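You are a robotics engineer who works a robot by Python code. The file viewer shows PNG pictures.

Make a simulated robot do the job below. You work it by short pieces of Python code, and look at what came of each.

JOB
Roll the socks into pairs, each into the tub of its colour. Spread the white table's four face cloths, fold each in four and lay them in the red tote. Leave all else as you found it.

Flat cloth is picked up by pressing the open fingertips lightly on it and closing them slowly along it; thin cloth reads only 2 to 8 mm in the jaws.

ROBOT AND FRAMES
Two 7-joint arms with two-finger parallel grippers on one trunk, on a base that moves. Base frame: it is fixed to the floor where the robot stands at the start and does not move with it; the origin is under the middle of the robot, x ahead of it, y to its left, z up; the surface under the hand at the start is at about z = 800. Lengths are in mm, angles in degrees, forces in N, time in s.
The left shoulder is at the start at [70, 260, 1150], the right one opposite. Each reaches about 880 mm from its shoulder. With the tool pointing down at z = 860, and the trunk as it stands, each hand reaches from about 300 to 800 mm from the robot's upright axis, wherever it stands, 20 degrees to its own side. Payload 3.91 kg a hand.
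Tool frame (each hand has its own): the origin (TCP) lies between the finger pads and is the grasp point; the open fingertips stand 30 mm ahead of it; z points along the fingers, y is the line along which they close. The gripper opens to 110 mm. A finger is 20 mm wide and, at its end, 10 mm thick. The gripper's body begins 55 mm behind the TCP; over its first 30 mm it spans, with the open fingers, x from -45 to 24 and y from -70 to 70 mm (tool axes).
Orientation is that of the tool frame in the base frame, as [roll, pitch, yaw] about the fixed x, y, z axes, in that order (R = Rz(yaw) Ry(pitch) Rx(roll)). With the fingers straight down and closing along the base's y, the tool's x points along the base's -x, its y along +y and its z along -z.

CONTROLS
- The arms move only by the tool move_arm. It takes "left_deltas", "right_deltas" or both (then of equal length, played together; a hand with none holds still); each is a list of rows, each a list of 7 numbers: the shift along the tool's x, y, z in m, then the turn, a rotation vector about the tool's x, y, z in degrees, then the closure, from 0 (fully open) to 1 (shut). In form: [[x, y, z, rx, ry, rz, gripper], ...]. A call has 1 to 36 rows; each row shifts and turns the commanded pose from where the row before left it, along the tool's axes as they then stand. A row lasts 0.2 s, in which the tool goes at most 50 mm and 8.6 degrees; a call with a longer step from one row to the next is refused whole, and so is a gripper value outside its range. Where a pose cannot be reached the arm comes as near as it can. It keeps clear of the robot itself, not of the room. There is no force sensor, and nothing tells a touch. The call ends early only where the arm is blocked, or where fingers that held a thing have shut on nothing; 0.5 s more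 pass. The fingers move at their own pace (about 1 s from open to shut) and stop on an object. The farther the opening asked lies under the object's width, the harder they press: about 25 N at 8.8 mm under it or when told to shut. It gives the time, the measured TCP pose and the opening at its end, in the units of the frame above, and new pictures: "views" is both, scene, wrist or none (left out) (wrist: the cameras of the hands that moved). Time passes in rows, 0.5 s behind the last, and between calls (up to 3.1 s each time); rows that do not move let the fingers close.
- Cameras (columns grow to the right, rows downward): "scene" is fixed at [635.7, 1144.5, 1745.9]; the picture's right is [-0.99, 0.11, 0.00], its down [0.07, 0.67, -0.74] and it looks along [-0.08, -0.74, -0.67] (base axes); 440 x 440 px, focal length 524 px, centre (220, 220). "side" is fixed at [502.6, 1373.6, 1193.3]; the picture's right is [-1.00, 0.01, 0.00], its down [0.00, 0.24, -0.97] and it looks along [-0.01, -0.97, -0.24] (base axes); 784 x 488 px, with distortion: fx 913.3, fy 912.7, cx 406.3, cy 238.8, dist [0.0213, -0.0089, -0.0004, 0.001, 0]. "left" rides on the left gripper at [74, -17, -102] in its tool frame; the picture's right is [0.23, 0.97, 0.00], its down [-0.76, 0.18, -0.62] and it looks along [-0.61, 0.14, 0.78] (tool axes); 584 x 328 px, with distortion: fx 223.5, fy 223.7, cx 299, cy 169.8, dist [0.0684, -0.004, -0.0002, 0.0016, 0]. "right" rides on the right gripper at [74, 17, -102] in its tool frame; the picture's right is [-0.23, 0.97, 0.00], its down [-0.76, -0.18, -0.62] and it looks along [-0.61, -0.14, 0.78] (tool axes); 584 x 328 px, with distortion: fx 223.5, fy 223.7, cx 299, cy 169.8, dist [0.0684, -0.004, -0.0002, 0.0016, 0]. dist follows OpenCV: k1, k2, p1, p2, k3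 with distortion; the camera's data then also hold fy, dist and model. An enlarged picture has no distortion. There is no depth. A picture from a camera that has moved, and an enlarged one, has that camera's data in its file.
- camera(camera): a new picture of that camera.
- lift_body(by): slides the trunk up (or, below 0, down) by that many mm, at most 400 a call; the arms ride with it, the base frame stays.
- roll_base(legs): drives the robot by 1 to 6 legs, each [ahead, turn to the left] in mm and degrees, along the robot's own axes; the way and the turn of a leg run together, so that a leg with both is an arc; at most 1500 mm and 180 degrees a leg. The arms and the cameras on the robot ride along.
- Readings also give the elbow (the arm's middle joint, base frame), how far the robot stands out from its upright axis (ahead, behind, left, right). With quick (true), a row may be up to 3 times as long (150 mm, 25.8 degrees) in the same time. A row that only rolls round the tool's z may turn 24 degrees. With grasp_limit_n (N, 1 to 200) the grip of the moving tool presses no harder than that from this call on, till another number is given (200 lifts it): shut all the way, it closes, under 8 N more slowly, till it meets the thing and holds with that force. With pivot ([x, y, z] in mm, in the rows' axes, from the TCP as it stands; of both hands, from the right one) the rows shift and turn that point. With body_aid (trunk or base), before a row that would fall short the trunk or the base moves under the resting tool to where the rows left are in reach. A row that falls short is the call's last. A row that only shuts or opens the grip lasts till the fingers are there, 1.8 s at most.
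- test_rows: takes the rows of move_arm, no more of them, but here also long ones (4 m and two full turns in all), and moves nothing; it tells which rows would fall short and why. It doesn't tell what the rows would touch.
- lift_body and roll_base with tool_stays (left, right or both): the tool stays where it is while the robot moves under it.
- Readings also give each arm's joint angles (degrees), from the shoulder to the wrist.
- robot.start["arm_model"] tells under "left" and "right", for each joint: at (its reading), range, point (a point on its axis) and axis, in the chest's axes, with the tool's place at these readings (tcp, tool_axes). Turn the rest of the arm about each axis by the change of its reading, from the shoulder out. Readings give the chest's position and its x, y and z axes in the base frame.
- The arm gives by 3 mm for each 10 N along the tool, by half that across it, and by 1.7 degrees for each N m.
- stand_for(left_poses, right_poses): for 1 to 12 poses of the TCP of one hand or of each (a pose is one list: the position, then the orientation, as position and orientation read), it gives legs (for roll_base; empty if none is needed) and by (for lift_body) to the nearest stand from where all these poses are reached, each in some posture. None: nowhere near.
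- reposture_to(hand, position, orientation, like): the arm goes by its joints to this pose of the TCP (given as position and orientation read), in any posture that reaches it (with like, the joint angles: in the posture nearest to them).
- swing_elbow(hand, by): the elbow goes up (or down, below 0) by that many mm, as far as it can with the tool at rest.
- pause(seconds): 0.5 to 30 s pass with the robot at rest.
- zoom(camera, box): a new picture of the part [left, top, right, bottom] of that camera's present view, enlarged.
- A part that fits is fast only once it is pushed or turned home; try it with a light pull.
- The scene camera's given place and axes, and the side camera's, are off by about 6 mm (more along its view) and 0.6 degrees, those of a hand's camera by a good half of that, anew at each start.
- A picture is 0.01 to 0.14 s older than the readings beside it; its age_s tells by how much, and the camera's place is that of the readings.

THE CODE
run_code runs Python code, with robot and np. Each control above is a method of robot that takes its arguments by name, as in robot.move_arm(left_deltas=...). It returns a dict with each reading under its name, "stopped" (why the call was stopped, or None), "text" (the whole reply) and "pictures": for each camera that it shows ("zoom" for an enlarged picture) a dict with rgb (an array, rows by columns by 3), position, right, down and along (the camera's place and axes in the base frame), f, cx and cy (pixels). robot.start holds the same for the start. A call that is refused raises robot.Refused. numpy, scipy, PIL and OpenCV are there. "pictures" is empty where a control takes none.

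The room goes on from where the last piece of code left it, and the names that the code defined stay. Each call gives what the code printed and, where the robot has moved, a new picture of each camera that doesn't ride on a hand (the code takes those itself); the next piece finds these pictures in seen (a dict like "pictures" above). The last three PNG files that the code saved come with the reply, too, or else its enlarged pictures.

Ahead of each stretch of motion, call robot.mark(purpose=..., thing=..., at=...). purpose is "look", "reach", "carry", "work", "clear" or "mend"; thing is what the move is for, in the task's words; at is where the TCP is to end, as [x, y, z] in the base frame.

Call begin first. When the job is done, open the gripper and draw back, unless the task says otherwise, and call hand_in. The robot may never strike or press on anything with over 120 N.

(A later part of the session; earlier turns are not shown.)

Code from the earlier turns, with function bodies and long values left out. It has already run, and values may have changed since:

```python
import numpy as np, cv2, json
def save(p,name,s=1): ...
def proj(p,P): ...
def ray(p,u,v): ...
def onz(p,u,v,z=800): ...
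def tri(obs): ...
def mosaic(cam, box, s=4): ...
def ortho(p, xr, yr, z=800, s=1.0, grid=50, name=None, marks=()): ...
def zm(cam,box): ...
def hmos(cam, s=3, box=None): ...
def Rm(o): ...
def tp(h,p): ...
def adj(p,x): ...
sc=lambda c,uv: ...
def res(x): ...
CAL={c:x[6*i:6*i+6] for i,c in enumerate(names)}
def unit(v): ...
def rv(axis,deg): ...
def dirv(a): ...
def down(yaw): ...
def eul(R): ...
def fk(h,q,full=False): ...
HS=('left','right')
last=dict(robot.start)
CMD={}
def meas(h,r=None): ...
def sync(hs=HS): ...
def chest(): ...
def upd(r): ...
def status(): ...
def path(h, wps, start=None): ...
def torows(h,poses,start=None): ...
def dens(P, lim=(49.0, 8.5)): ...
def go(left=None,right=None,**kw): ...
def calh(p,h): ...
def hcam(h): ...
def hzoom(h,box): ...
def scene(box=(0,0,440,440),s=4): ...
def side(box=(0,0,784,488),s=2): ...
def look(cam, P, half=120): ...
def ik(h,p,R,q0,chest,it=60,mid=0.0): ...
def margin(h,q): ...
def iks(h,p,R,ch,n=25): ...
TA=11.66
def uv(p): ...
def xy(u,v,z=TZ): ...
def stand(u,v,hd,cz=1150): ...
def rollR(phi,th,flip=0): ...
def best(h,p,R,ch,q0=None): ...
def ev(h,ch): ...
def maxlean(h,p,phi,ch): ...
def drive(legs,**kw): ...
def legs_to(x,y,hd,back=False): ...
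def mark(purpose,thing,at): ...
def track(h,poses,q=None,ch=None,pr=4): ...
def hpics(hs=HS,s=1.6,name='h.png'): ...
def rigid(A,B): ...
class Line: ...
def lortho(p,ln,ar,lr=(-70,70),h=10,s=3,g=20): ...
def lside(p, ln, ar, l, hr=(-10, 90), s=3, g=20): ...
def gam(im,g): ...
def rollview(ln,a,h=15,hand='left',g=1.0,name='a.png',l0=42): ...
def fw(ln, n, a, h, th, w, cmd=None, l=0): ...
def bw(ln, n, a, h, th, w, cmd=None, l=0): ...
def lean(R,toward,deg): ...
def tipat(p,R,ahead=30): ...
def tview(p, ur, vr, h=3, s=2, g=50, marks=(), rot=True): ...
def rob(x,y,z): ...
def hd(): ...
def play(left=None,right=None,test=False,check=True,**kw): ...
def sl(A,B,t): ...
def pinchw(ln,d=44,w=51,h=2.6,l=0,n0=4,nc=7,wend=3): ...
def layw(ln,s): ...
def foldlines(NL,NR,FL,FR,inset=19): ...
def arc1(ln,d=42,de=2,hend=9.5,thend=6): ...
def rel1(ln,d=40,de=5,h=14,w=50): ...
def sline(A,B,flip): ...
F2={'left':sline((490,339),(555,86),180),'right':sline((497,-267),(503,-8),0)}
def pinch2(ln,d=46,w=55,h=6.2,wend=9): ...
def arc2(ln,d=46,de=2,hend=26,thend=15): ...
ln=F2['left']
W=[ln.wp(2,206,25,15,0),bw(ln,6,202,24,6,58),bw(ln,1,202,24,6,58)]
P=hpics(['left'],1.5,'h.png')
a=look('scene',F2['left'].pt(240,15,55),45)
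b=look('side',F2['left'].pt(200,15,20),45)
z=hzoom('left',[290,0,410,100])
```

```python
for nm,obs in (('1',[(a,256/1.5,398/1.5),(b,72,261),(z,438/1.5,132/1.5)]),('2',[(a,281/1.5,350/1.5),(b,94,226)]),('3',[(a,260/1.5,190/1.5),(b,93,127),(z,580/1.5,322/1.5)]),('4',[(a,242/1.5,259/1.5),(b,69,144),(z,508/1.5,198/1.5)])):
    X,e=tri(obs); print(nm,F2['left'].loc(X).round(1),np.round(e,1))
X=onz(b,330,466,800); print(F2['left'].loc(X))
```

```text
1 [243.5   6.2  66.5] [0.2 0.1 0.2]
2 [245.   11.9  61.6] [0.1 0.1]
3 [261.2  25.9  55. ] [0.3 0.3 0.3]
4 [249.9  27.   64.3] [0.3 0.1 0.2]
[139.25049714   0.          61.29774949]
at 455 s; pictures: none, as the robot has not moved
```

```python
def revline(ln,a,l=0):
    return Line(ln.pt(a,0,l),ln.phi+180,(ln.flip+180)%360)
def pinch4(ln,d=52,w=76,h=13,wend=17,n0=3):
    t=lambda w:-np.degrees(np.arcsin((h-1.5)/w))
    return [fw(ln,n0,d,h+12,t(w),w),fw(ln,3,d,h,t(w),w),fw(ln,5,d,h,t(46),46),fw(ln,5,d,h,-19,wend),fw(ln,2,d,h,-19,wend,0),fw(ln,1,d,h,-19,wend,0)]
F4={'left':revline(F2['left'],244)}
W=pinch4(F4['left'])+[F4['left'].wp(3,60,45,-12,0)]
mark('reach','folded purple face cloth',W[-2][1])
go(W,None); status()
P=hpics(['left'],1.5,'h.png')
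a=look('scene',F2['left'].pt(190,30),110); save(gam(a['rgb'],.7),'a.png',1.5)
b=look('side',F2['left'].pt(190,35),60); save(gam(b['rgb'],.7),'b.png')
```

```text
left [495.2 260.1 874.8] err [ 0.2 -0.1  0.5] rot err 0.6 w 16.1 q [103, 2, -128, 66, -73, 24, -16]
right [ 532.2 -114.8  864.2] err [ 0.1 -0.8  0.5] rot err 0.1 w 7.3 q [97, 29, -108, 89, -68, 10, -28]
t 460.1 base [-68.9, -28.1, 12.1] chest z 1151.5 stopped None
at 460 s; pictures: scene, side, h.png, a.png, b.png
```

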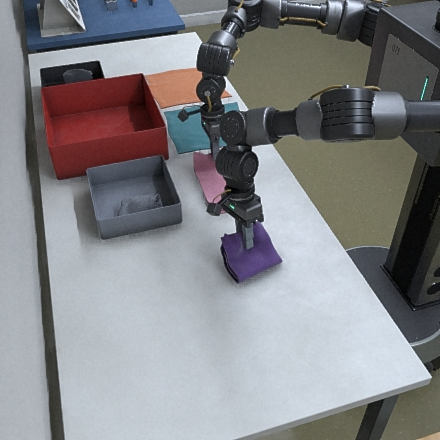

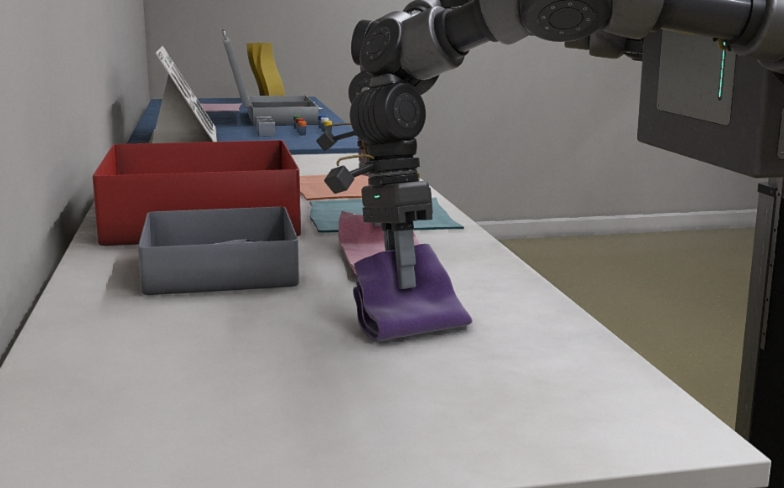

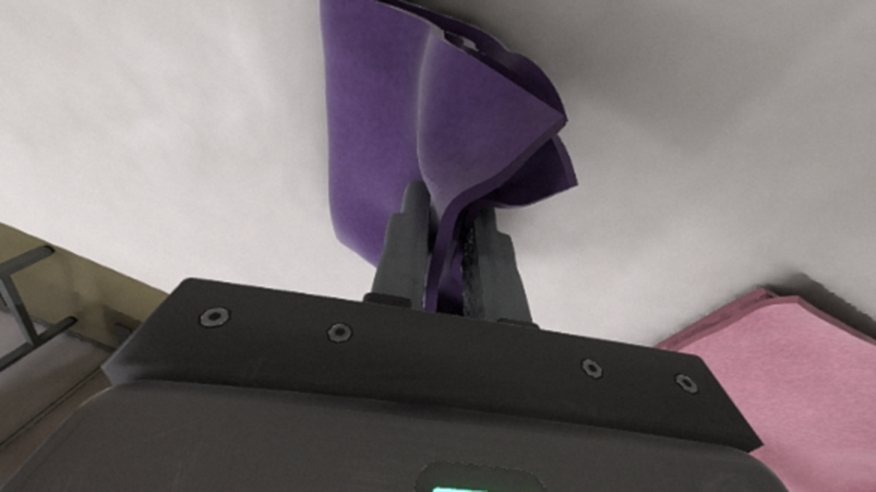

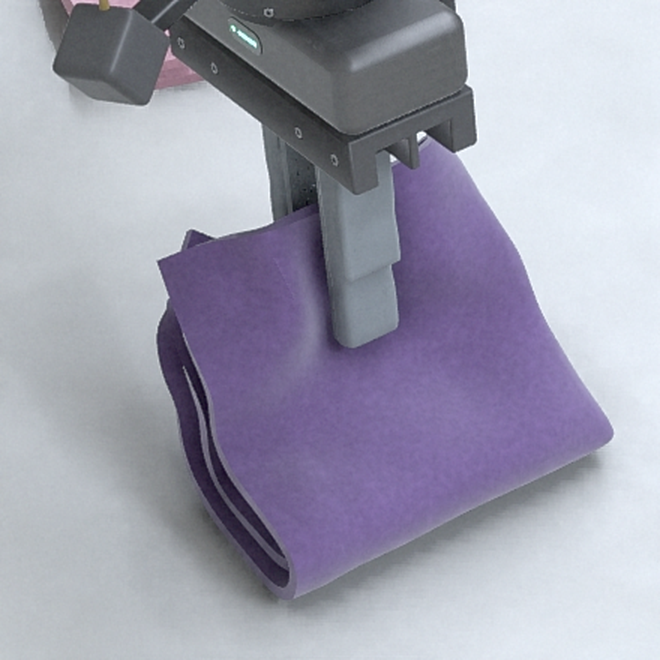

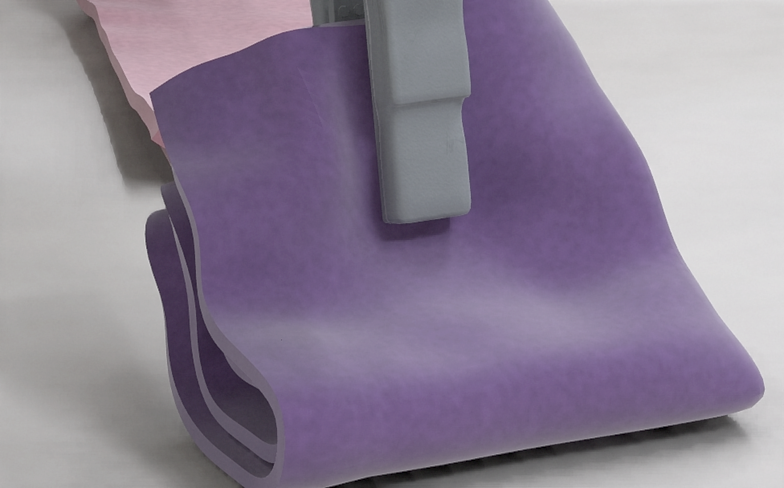

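```python
RL=down(TA+180)
W=[F4['left'].wp(3,75,110,-5,0),(6,tipat(xy(430,215,1030),RL),RL,0)]
mark('carry','folded purple face cloth',W[-1][1])
go(W,None); status()
P=hpics(HS,1.5,'h.png')
a=look('scene',xy(500,-130,800),200); save(tview(a,(380,620),(-330,40),4,2.2,20),'a.png')
b=look('side',xy(430,215,1010),80); save(gam(b['rgb'],.7),'b.png')
```

```text
left [ 377.2  298.2 1060.4] err [-0.5  0.7  0.4] rot err 0.3 w 11.9 q [129, 28, -118, 106, -73, 31, -16]
right [ 531.9 -114.8  864.4] err [-0.2 -0.8  0.7] rot err 0.1 w 7.3 q [97, 29, -108, 89, -68, 10, -28]
t 462.2 base [-68.8, -28.1, 12.1] chest z 1150.3 stopped None
at 462 s; pictures: scene, side, h.png, a.png, b.png
```

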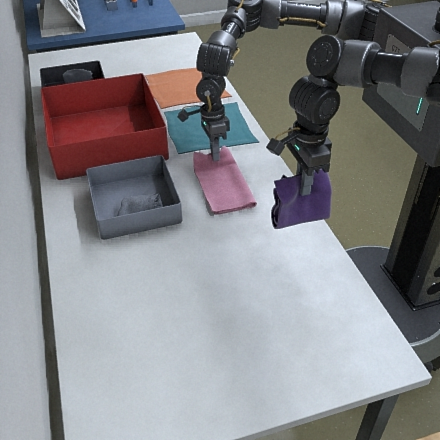

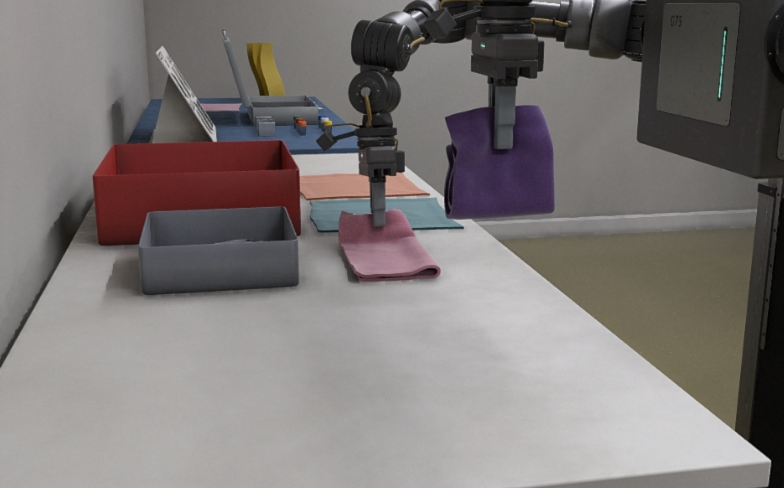

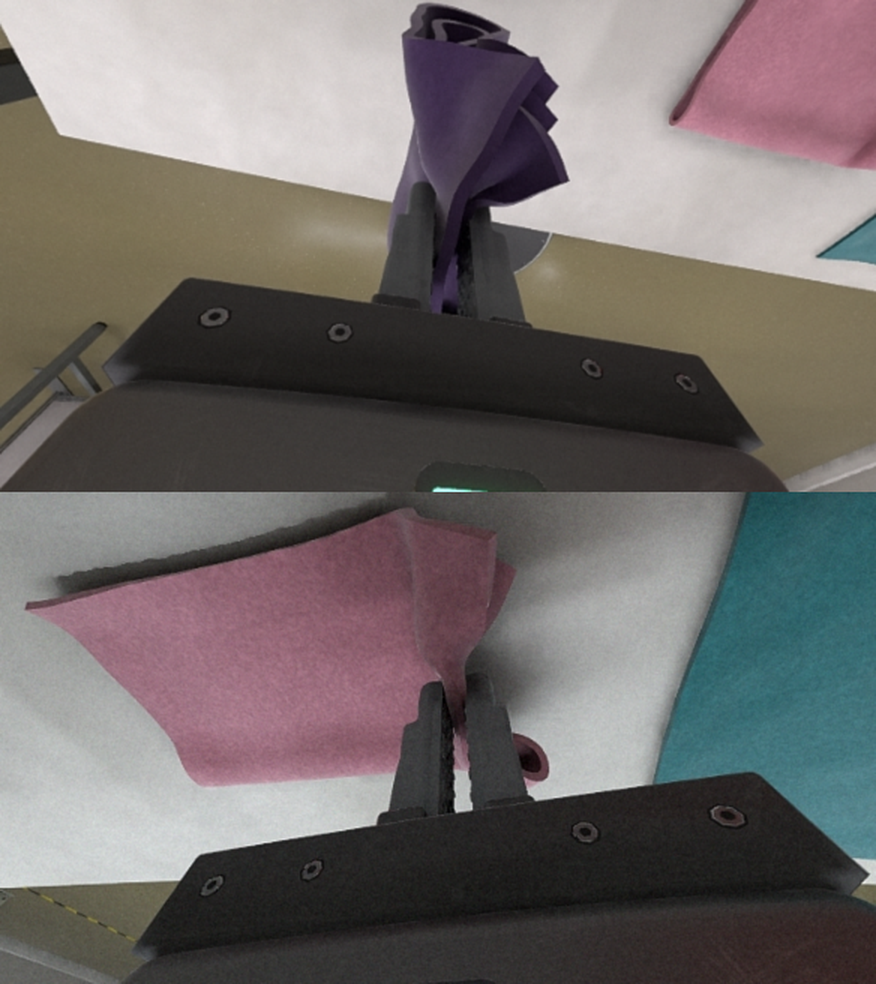

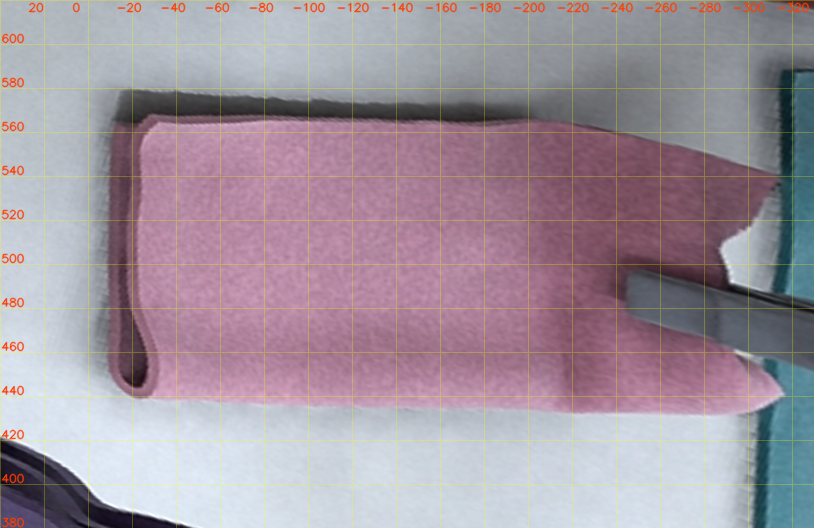

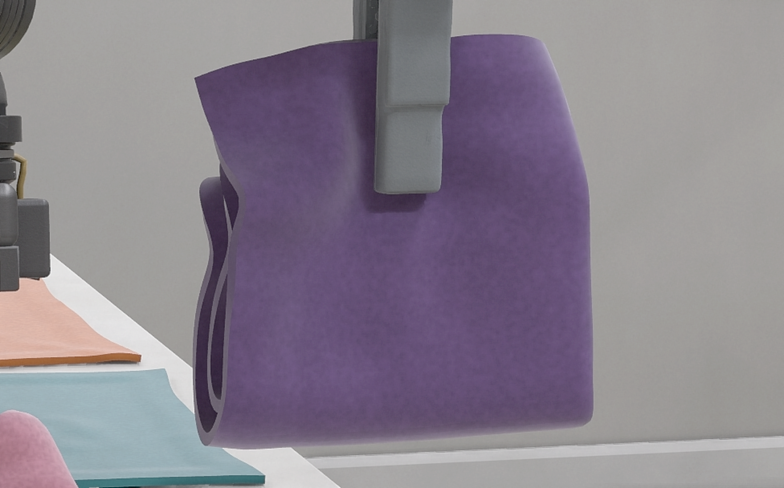

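```python
ln=F2['right']; ln.L=254
W=arc2(ln,de=-3,hend=30)
mark('work','pink face cloth: second fold',W[-1][1])
go(None,W); status()
P=hpics(['right'],1.5,'h.png')
a=look('scene',ln.pt(190,20),110); save(a,'a.png',1.5)
save(tview(P['right'],(400,600),(-180,30),6,3,20),'b.png')
```

```text
left [ 377.7  298.1 1060.2] err [0.  0.6 0.2] rot err 0.3 w 11.9 q [129, 28, -118, 106, -73, 31, -16]
right [502.   47.3 858.8] err [-0.5 -1.  -0.2] rot err 0.3 w 7.3 q [101, -14, -128, 62, -74, 25, -16]
t 464.7 base [-68.9, -28.1, 12.1] chest z 1151.1 stopped None
at 465 s; pictures: scene, side, h.png, a.png, b.png
```

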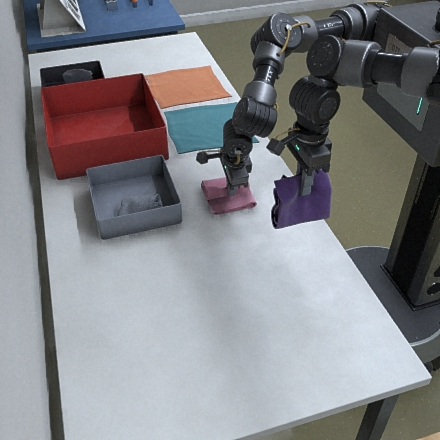

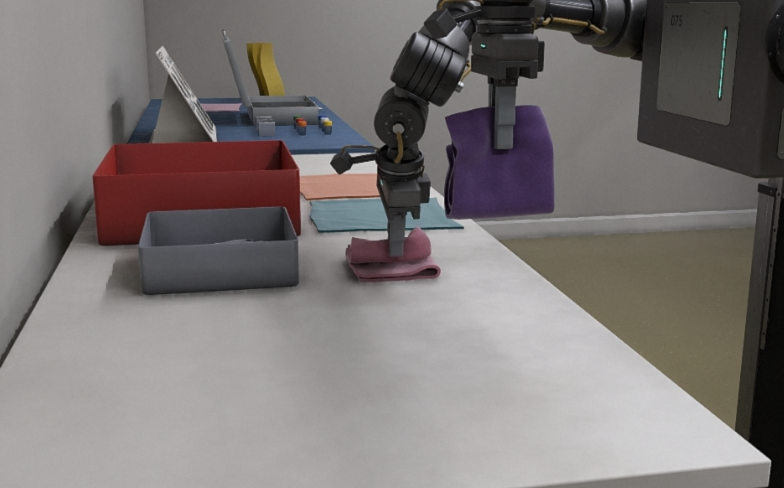

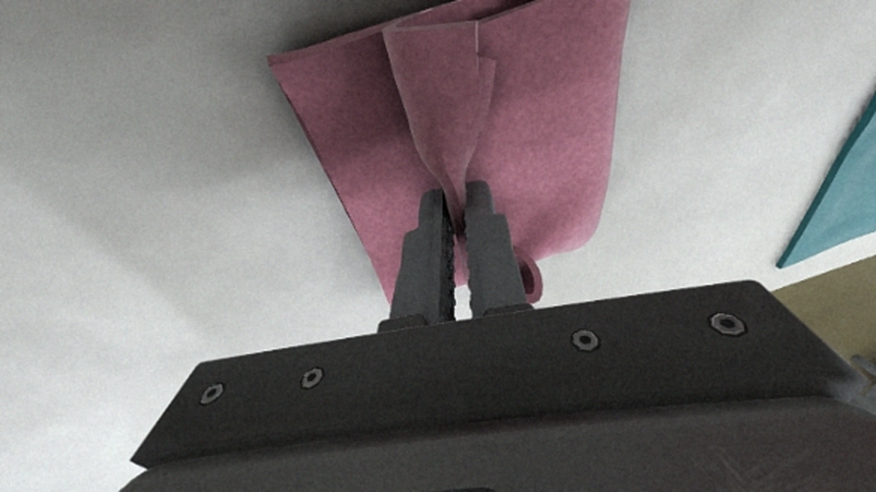

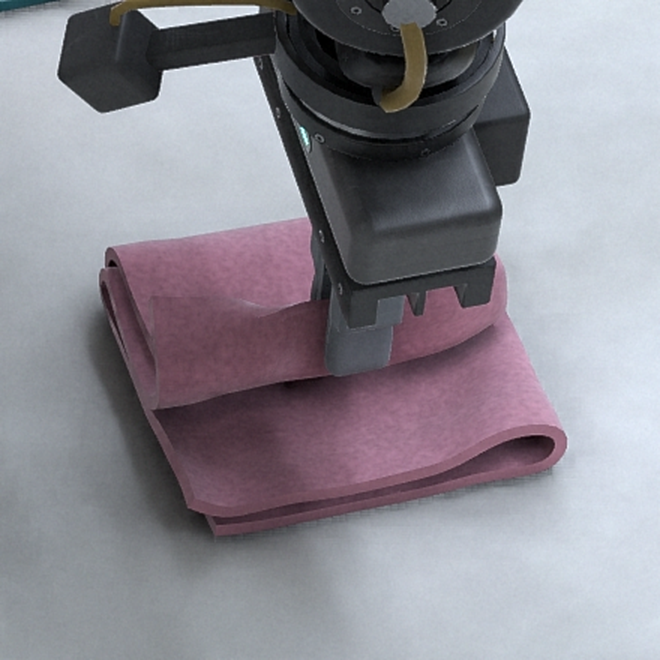

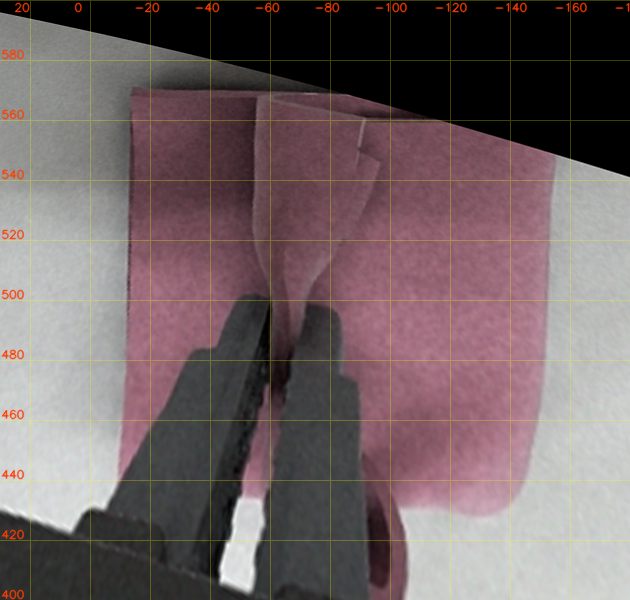

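```python
W=[bw(ln,6,203,27,6,58),bw(ln,1,203,27,6,58)]
mark('work','pink face cloth: second fold',W[-1][1])
go(None,W); status()
P=hpics(['right'],1.5,'h.png')
a=look('scene',ln.pt(200,20),100); save(a,'a.png',1.5)
b=look('side',ln.pt(230,20),60); save(b,'b.png')
```

```text
left [ 377.8  298.  1060.2] err [0.1 0.5 0.2] rot err 0.3 w 11.9 q [129, 28, -118, 106, -73, 31, -16]
right [498.5  68.9 853.9] err [-0.1 -1.2  0.1] rot err 0.4 w 58.1 q [100, -10, -122, 65, -69, 22, -14]
t 466.4 base [-68.8, -28.1, 12.1] chest z 1151.1 stopped None
at 466 s; pictures: scene, side, h.png, a.png, b.png
```

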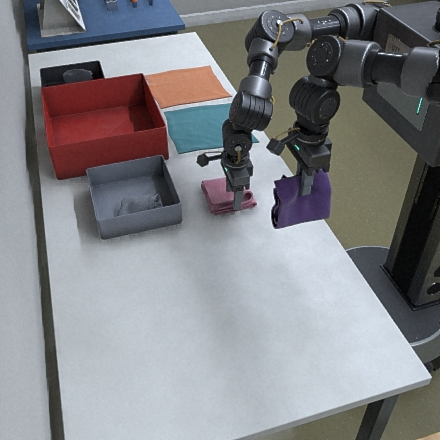

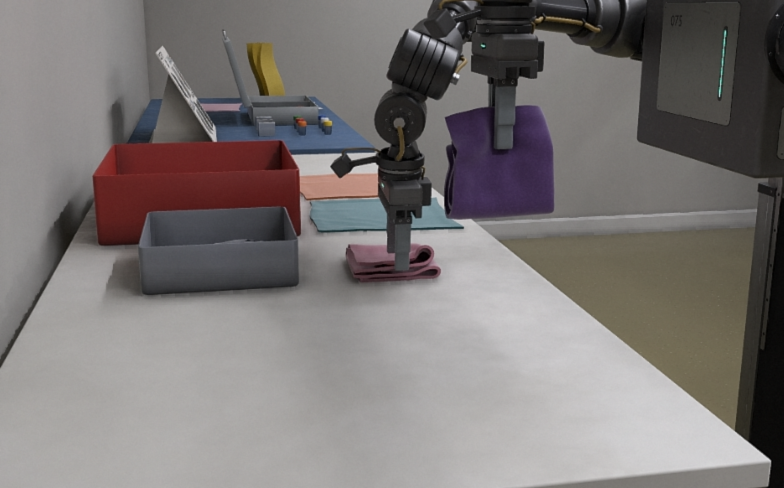

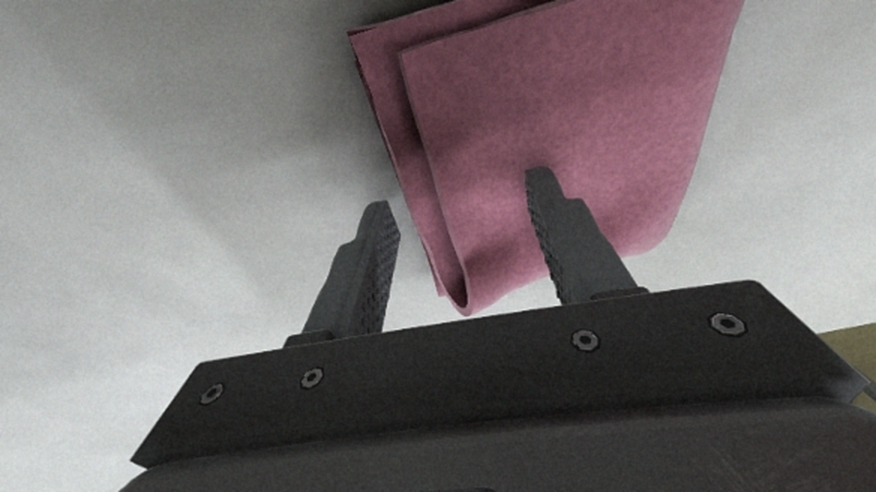

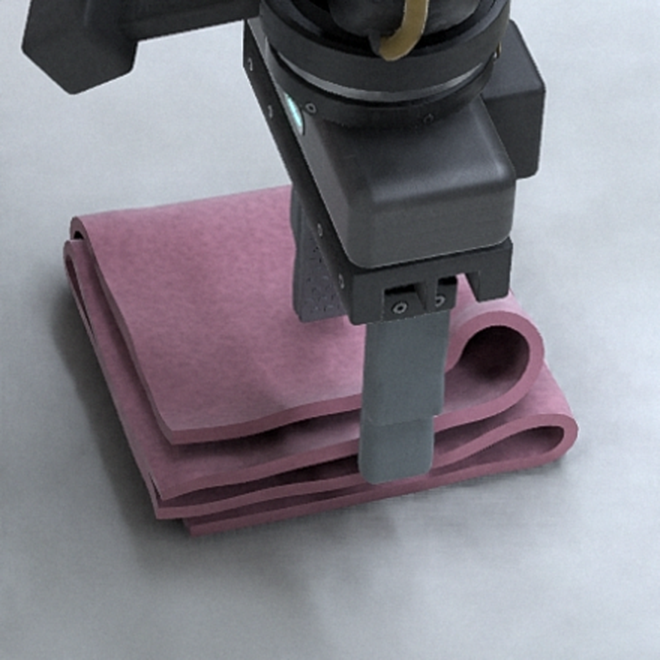

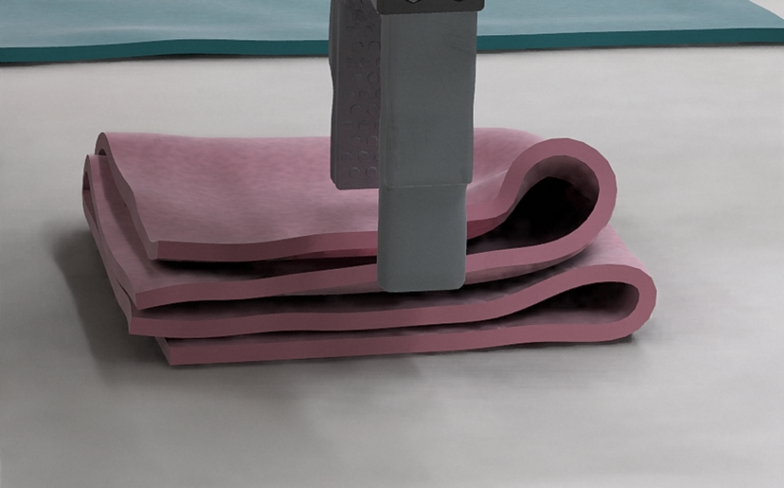

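```python
F4['right']=revline(F2['right'],253)
W=pinch4(F4['right'],d=55,w=68,n0=2)+[F4['right'].wp(3,62,45,-12,0)]
mark('reach','folded pink face cloth',W[-2][1])
go(None,W); status()
P=hpics(['right'],1.5,'h.png')
a=look('scene',ln.pt(200,35),100); save(a,'a.png',1.5)
b=look('side',ln.pt(210,40),65); save(b,'b.png')
```

```text
left [ 377.7  298.3 1060.2] err [0.  0.8 0.2] rot err 0.3 w 11.9 q [129, 28, -118, 106, -73, 31, -16]
right [505.2  31.8 874.6] err [-0.1 -1.2  0.3] rot err 0.2 w 12.2 q [103, -8, -124, 68, -74, 22, -15]
t 471.4 base [-68.9, -28.1, 12.1] chest z 1151.1 stopped None
at 472 s; pictures: scene, side, h.png, a.png, b.png
```

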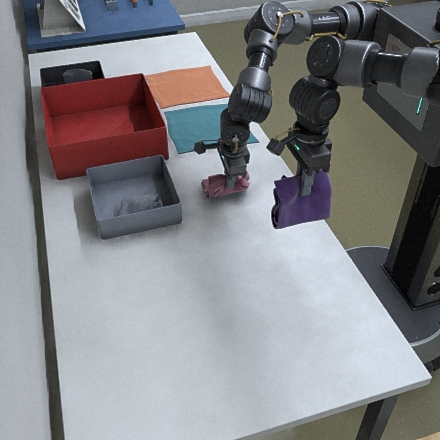

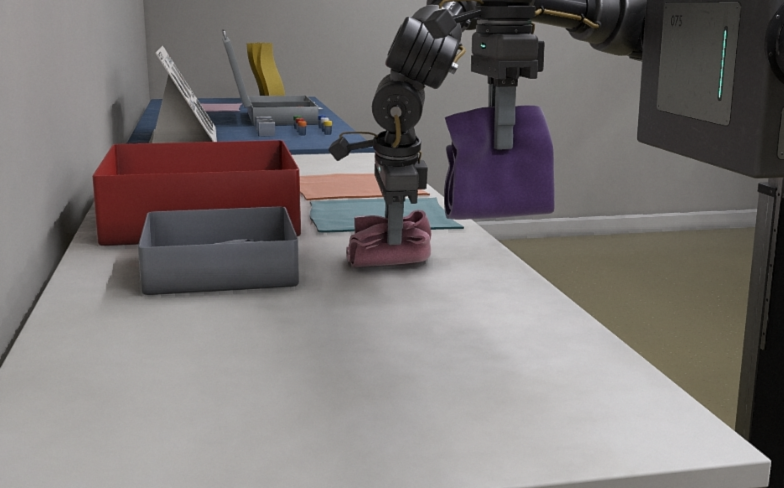

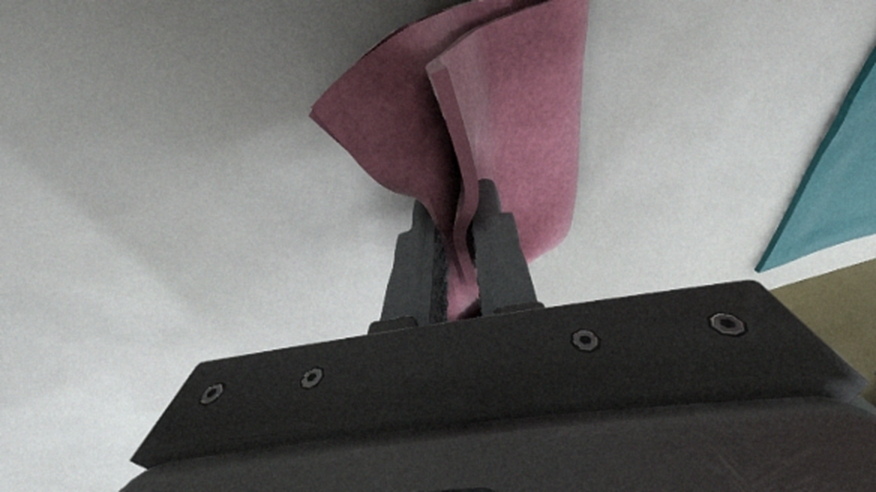

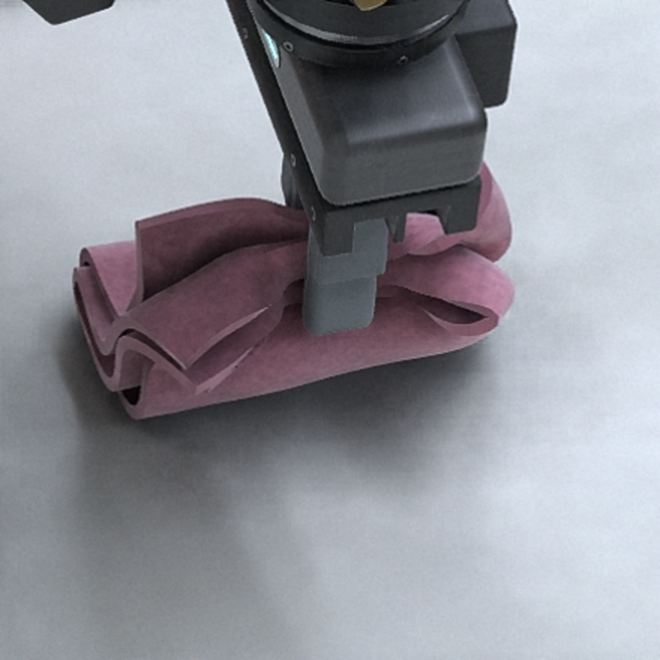

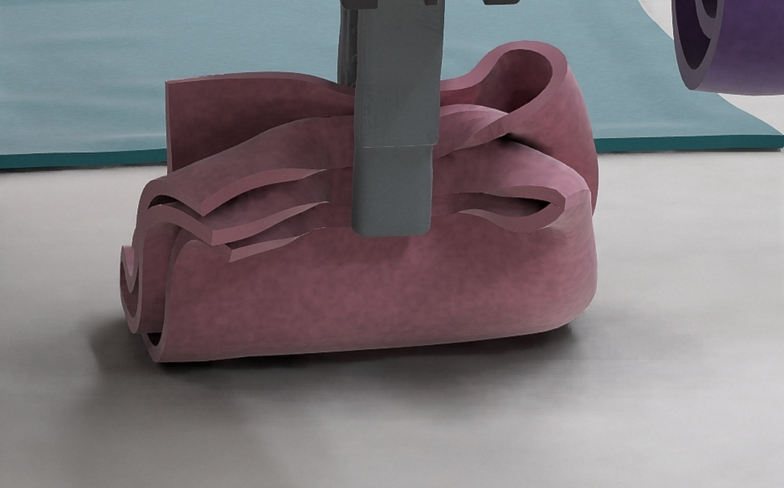

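```python
W=[F4['right'].wp(3,78,110,-5,0),(6,tipat(xy(440,-190,1030),RL),RL,0)]
mark('carry','folded pink face cloth',W[-1][1])
go(None,W); status()
from scipy.optimize import least_squares
def simlegs(p0,legs):
    x,y,h=p0
    for s,t in legs:
        c=s*np.sinc(np.radians(t)/2/np.pi); x+=c*np.cos(np.radians(h+t/2)); y+=c*np.sin(np.radians(h+t/2)); h+=t
    return np.array([x,y,h])
def slegs(u,v,hd_,s1,s2,g=(-60,300)):
    p0=[*uv(last['robot x, y, heading']),last['robot x, y, heading'][2]-TA]
    mk=lambda z:[[s1,z[0]],[z[1],0],[s2,hd_-p0[2]-z[0]]]
    z=least_squares(lambda z:simlegs(p0,mk(z))[:2]-[u,v],g).x
    return mk(z)
legs=slegs(205,-475,0,110,110); print(legs)
print({k:v for k,v in last.items() if 'stand' in k or 'out' in k})
b=look('side',xy(440,-190,1010),80); save(b,'b.png')
a=look('scene',xy(790,-475,860),260); save(a,'a.png',2)
```

```text
left [ 377.7  298.2 1060.1] err [0.  0.7 0.1] rot err 0.3 w 11.9 q [129, 28, -118, 106, -73, 31, -16]
right [ 468.9  -97.4 1060.4] err [-0.4 -0.2  0.4] rot err 0.2 w 11.9 q [129, 21, -119, 103, -69, 32, -11]
t 473.8 base [-68.8, -28.1, 12.1] chest z 1150.9 stopped None
[[110, np.float64(-72.3600008071843)], [np.float64(358.58766699383347), 0], [110, np.float64(71.92000080718431)]]
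{'stands out': [620.0, 280.0, 490.0, 440.0], "left joints allow a turn about the tool's z of": [160.0, -190.0], "right joints allow a turn about the tool's z of": [180.0, -170.0], 'left hand out of reach, approached as far as the arm can': 'row 7 (row 7: joint 3 at its end (1 is at the shoulder); short by 11.0 mm and 1.0 degrees)'}
at 474 s; pictures: scene, side, b.png, a.png
```

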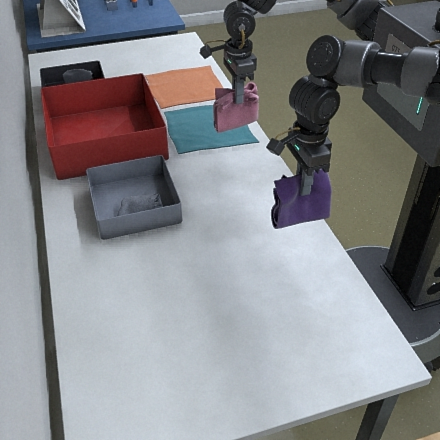

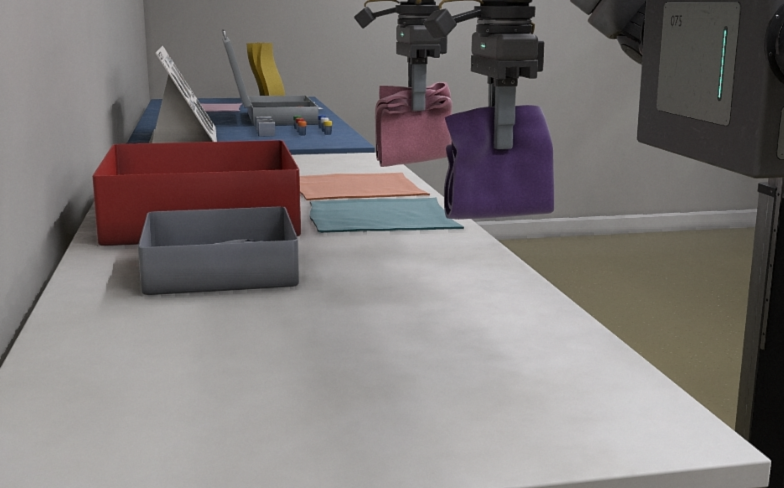

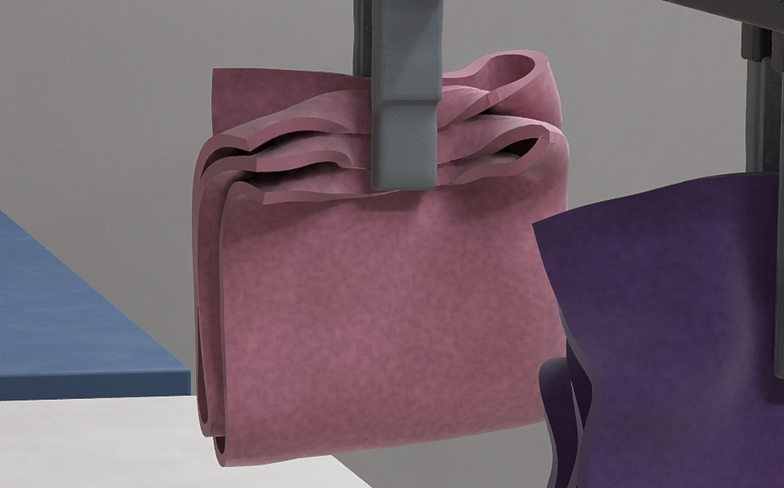

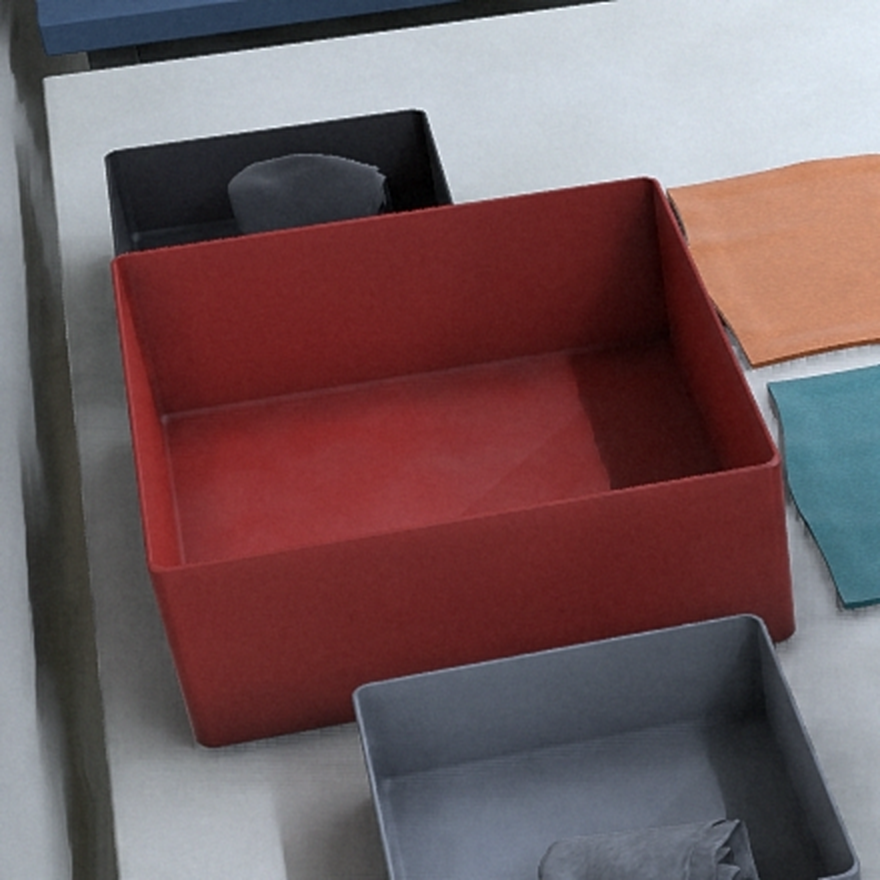

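```python
for q in ((112,258),(657,178),(782,462),(153,572)): print(uv(onz(a,q[0]/2,q[1]/2,920)).round(0))
mark('carry','folded purple and pink face cloths',xy(710,-475,1060))
r=drive(legs); print(r['stopped'],uv(last['robot x, y, heading']),last['robot x, y, heading'][2]-TA); status()
for h in HS: print(uv(CMD[h][0]))
P=hpics(HS,1.5,'h.png')
```

```text
[ 956. -647.]
[ 621. -645.]
[ 621. -297.]
[ 955. -296.]
None [ 195.22389182 -474.03762726] -0.46000000000000085
left [ 738.1 -104.9 1060.3] err [-0.1  0.3  0.4] rot err 0.2 w 10.8 q [129, 28, -118, 106, -73, 30, -16]
right [ 827.8 -501.  1060.1] err [-0.1 -0.7  0.1] rot err 0.1 w 11.5 q [129, 21, -119, 103, -69, 32, -12]
t 483.2 base [287.0, -424.8, 11.2] chest z 1150.9 stopped None
[ 701.70102934 -252.24985707]
[ 709.75447627 -657.27623596]
at 484 s; pictures: scene, side, h.png
```

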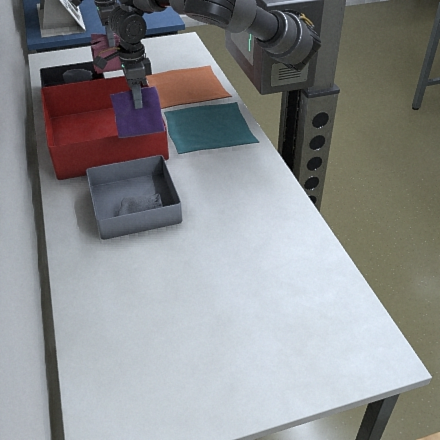

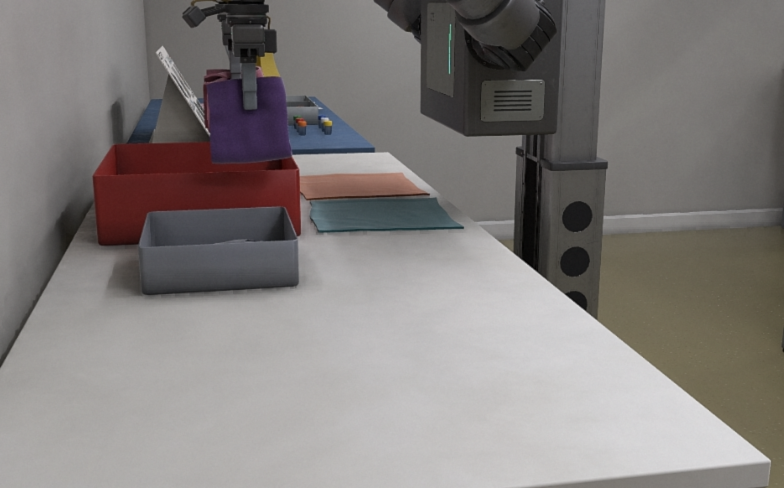

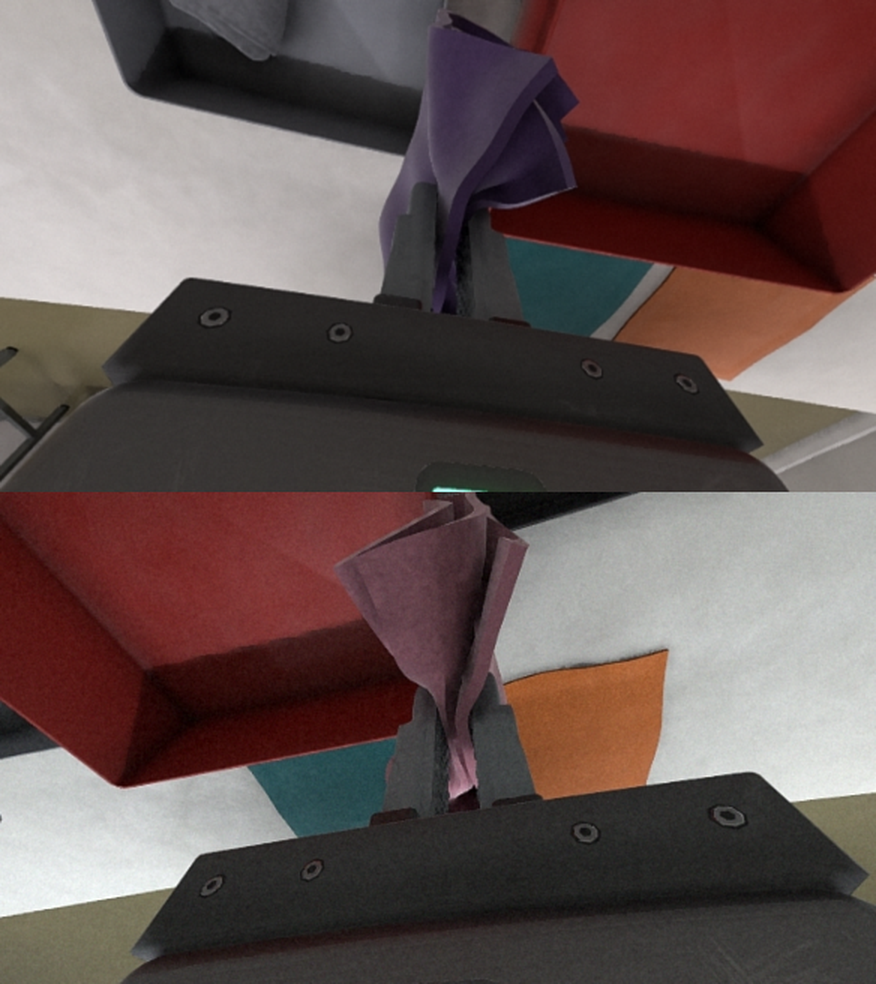

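```python
print(uv(onz(P['left'],838/1.5,292/1.5,920)).round(0),uv(onz(P['right'],120/1.5,294/1.5,920)).round(0))
def layin(ln,hang=76,d=54,fl=4):
    a1=d+hang-14
    return [ln.wp(9,a1,215,-3,0),ln.wp(5,a1,fl+hang+4,-5,0),ln.wp(3,a1-26,fl+.68*hang,-10,0),ln.wp(3,d-4,fl+19,-14,0)]
TL=Line(xy(862,-448),TA+90,0)
W=layin(TL)
print(track('left',path('left',W),pr=0)); r=play(path('left',W),None,test=True)
```

```text
[ 625. -639.] [ 625. -312.]
(np.float64(-13.74286527541778), array([  91.65199838,  -21.5       , -145.5       ,   24.07809967,
        -74.21568696,   41.09969098,  -40.96833504]))
20 rows: left hand would fall short: row 19, 20 (row 19: joint 3 at its end (1 is at the shoulder); short by 17.0 mm and 1.0 degrees; another posture of the arm reaches the last pose; with body_aid the robot looks for a place from which the rows are in reach)
at 484 s; pictures: scene, side
```

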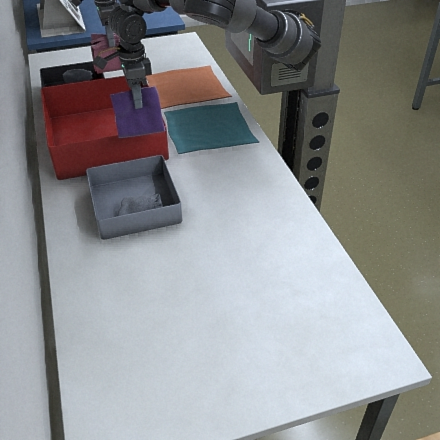

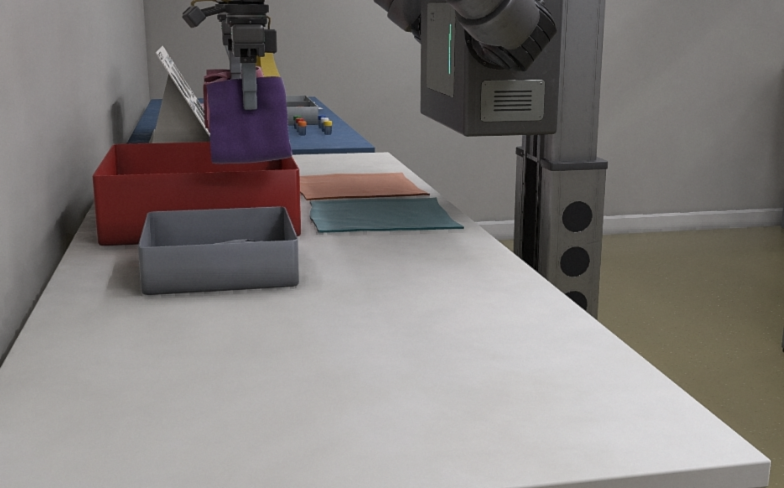

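```python
q=adj(robot.camera(camera='side')['pictures']['side'],CAL['D'])
im=q['rgb'].copy()
for x in (-100,-50,0,50):
    for y in (-80,0,80):
        c=proj(q,rob(x,y,800)); cv2.circle(im,(int(c[0]),int(c[1])),1,(255,0,0) if x==0 else (255,255,0),-1)
save(im[100:330,420:680],'a.png',3)
s=adj(robot.camera(camera='scene')['pictures']['scene'],CAL['S']); im=s['rgb'].copy()
for x in (-100,-50,0,50):
    for y in (-80,0,80):
        c=proj(s,rob(x,y,800)); cv2.circle(im,(int(c[0]),int(c[1])),1,(255,0,0) if x==0 else (255,255,0),-1)
save(im[60:220,220:380],'b.png',4)
```

```text
at 484 s; pictures: a.png, b.png
```

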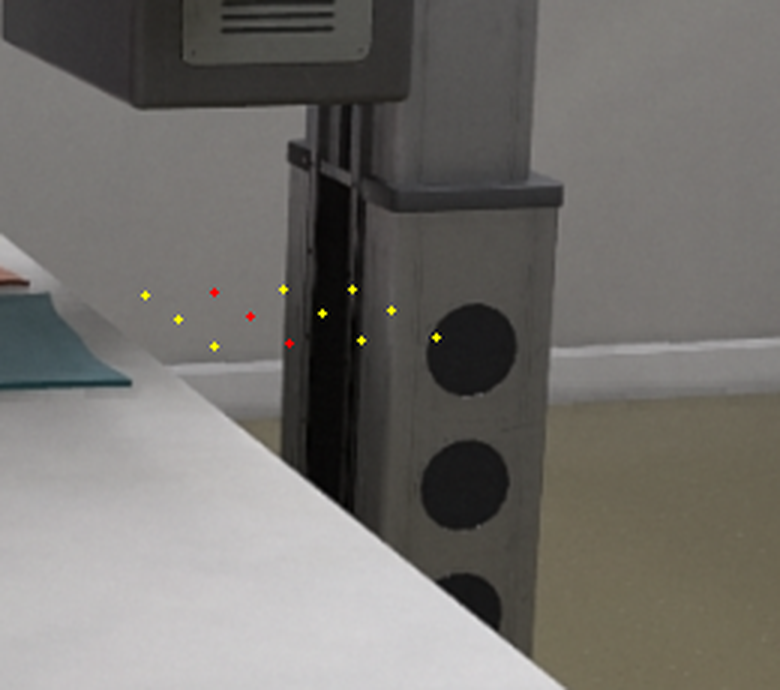

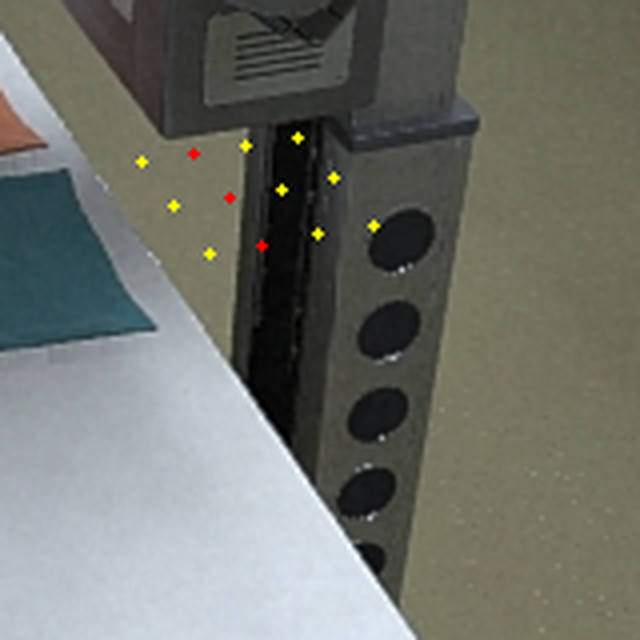

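```python
TL=Line(xy(866,-453),TA+90,0)
mark('carry','folded purple face cloth',TL.wp(1,50,23,-14)[1])
r=drive([[70,0]]); print(r['stopped'],uv(last['robot x, y, heading']))
W=layin(TL); W[0]=(6,*W[0][1:])
print(track('left',path('left',W),pr=0)[0])
go(W[:2],None); status()
P=hpics(['left'],1.5,'h.png')
save(look('scene',xy(860,-400,880),170),'a.png',1.5)
```

```text
None [ 268.44789611 -471.99429771]
9.747886400722052
left [ 918.1 -157.1  913.7] err [ 1.3  0.5 -0.2] rot err 0.2 w 10.8 q [110, 6, -127, 78, -65, 25, -20]
right [ 896.9 -487.2 1060. ] err [ 1.4 -0.5 -0.8] rot err 0.2 w 11.5 q [129, 21, -119, 103, -69, 32, -12]
t 488.1 base [358.2, -408.0, 11.3] chest z 1151.2 stopped None
at 488 s; pictures: scene, side, h.png, a.png
```

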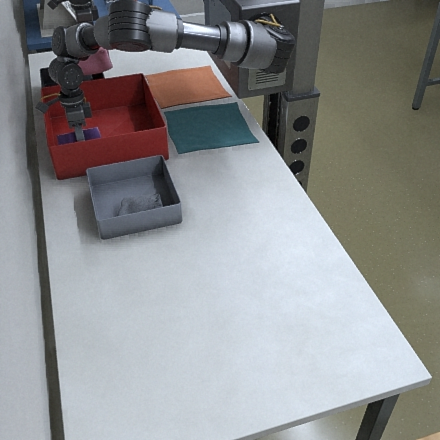

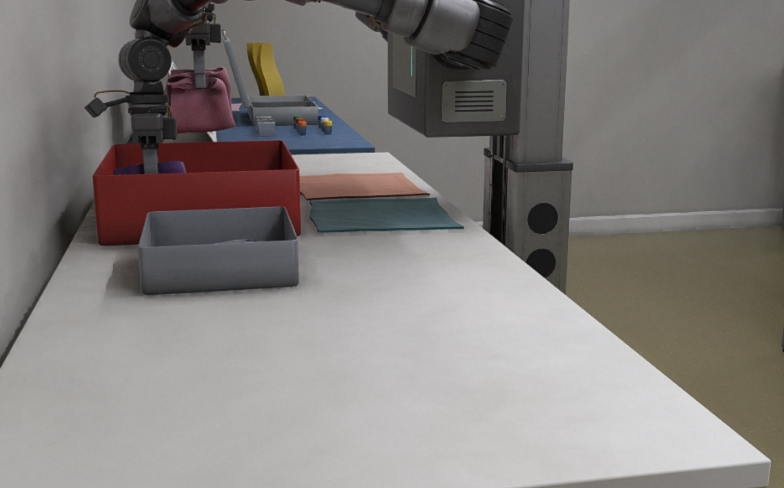

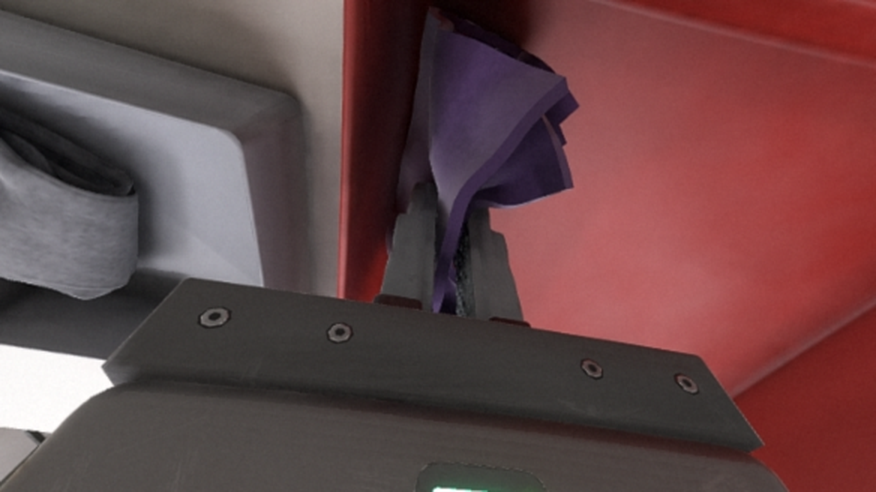

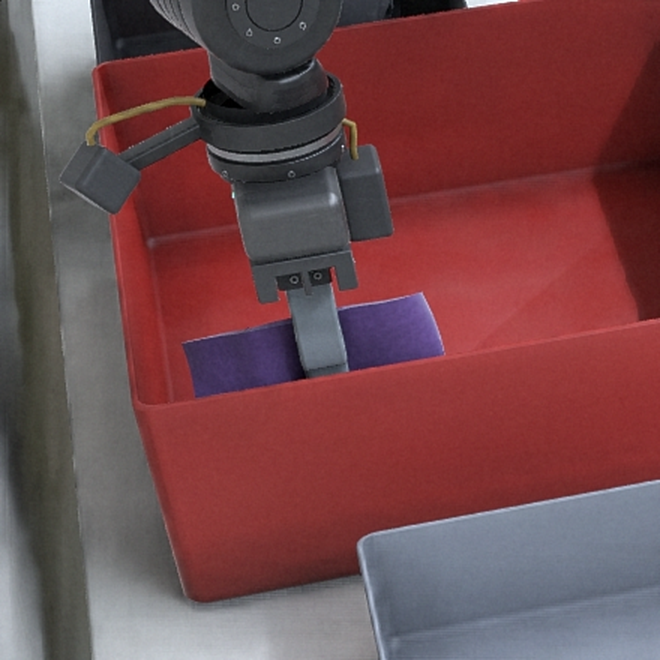

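```python
a=look('scene',xy(950,-340,1010),50); b=look('side',xy(930,-340,990),60)
save(gam(a['rgb'],.7),'a.png',1.5); save(gam(b['rgb'],.7),'b.png')
print(uv(onz(P['left'],343/1.5,50/1.5,920)),uv(onz(P['left'],338/1.5,280/1.5,920)))
```

```text
[ 924.60061967 -299.65778289] [ 844.45900858 -299.52001455]
at 489 s; pictures: a.png, b.png
```

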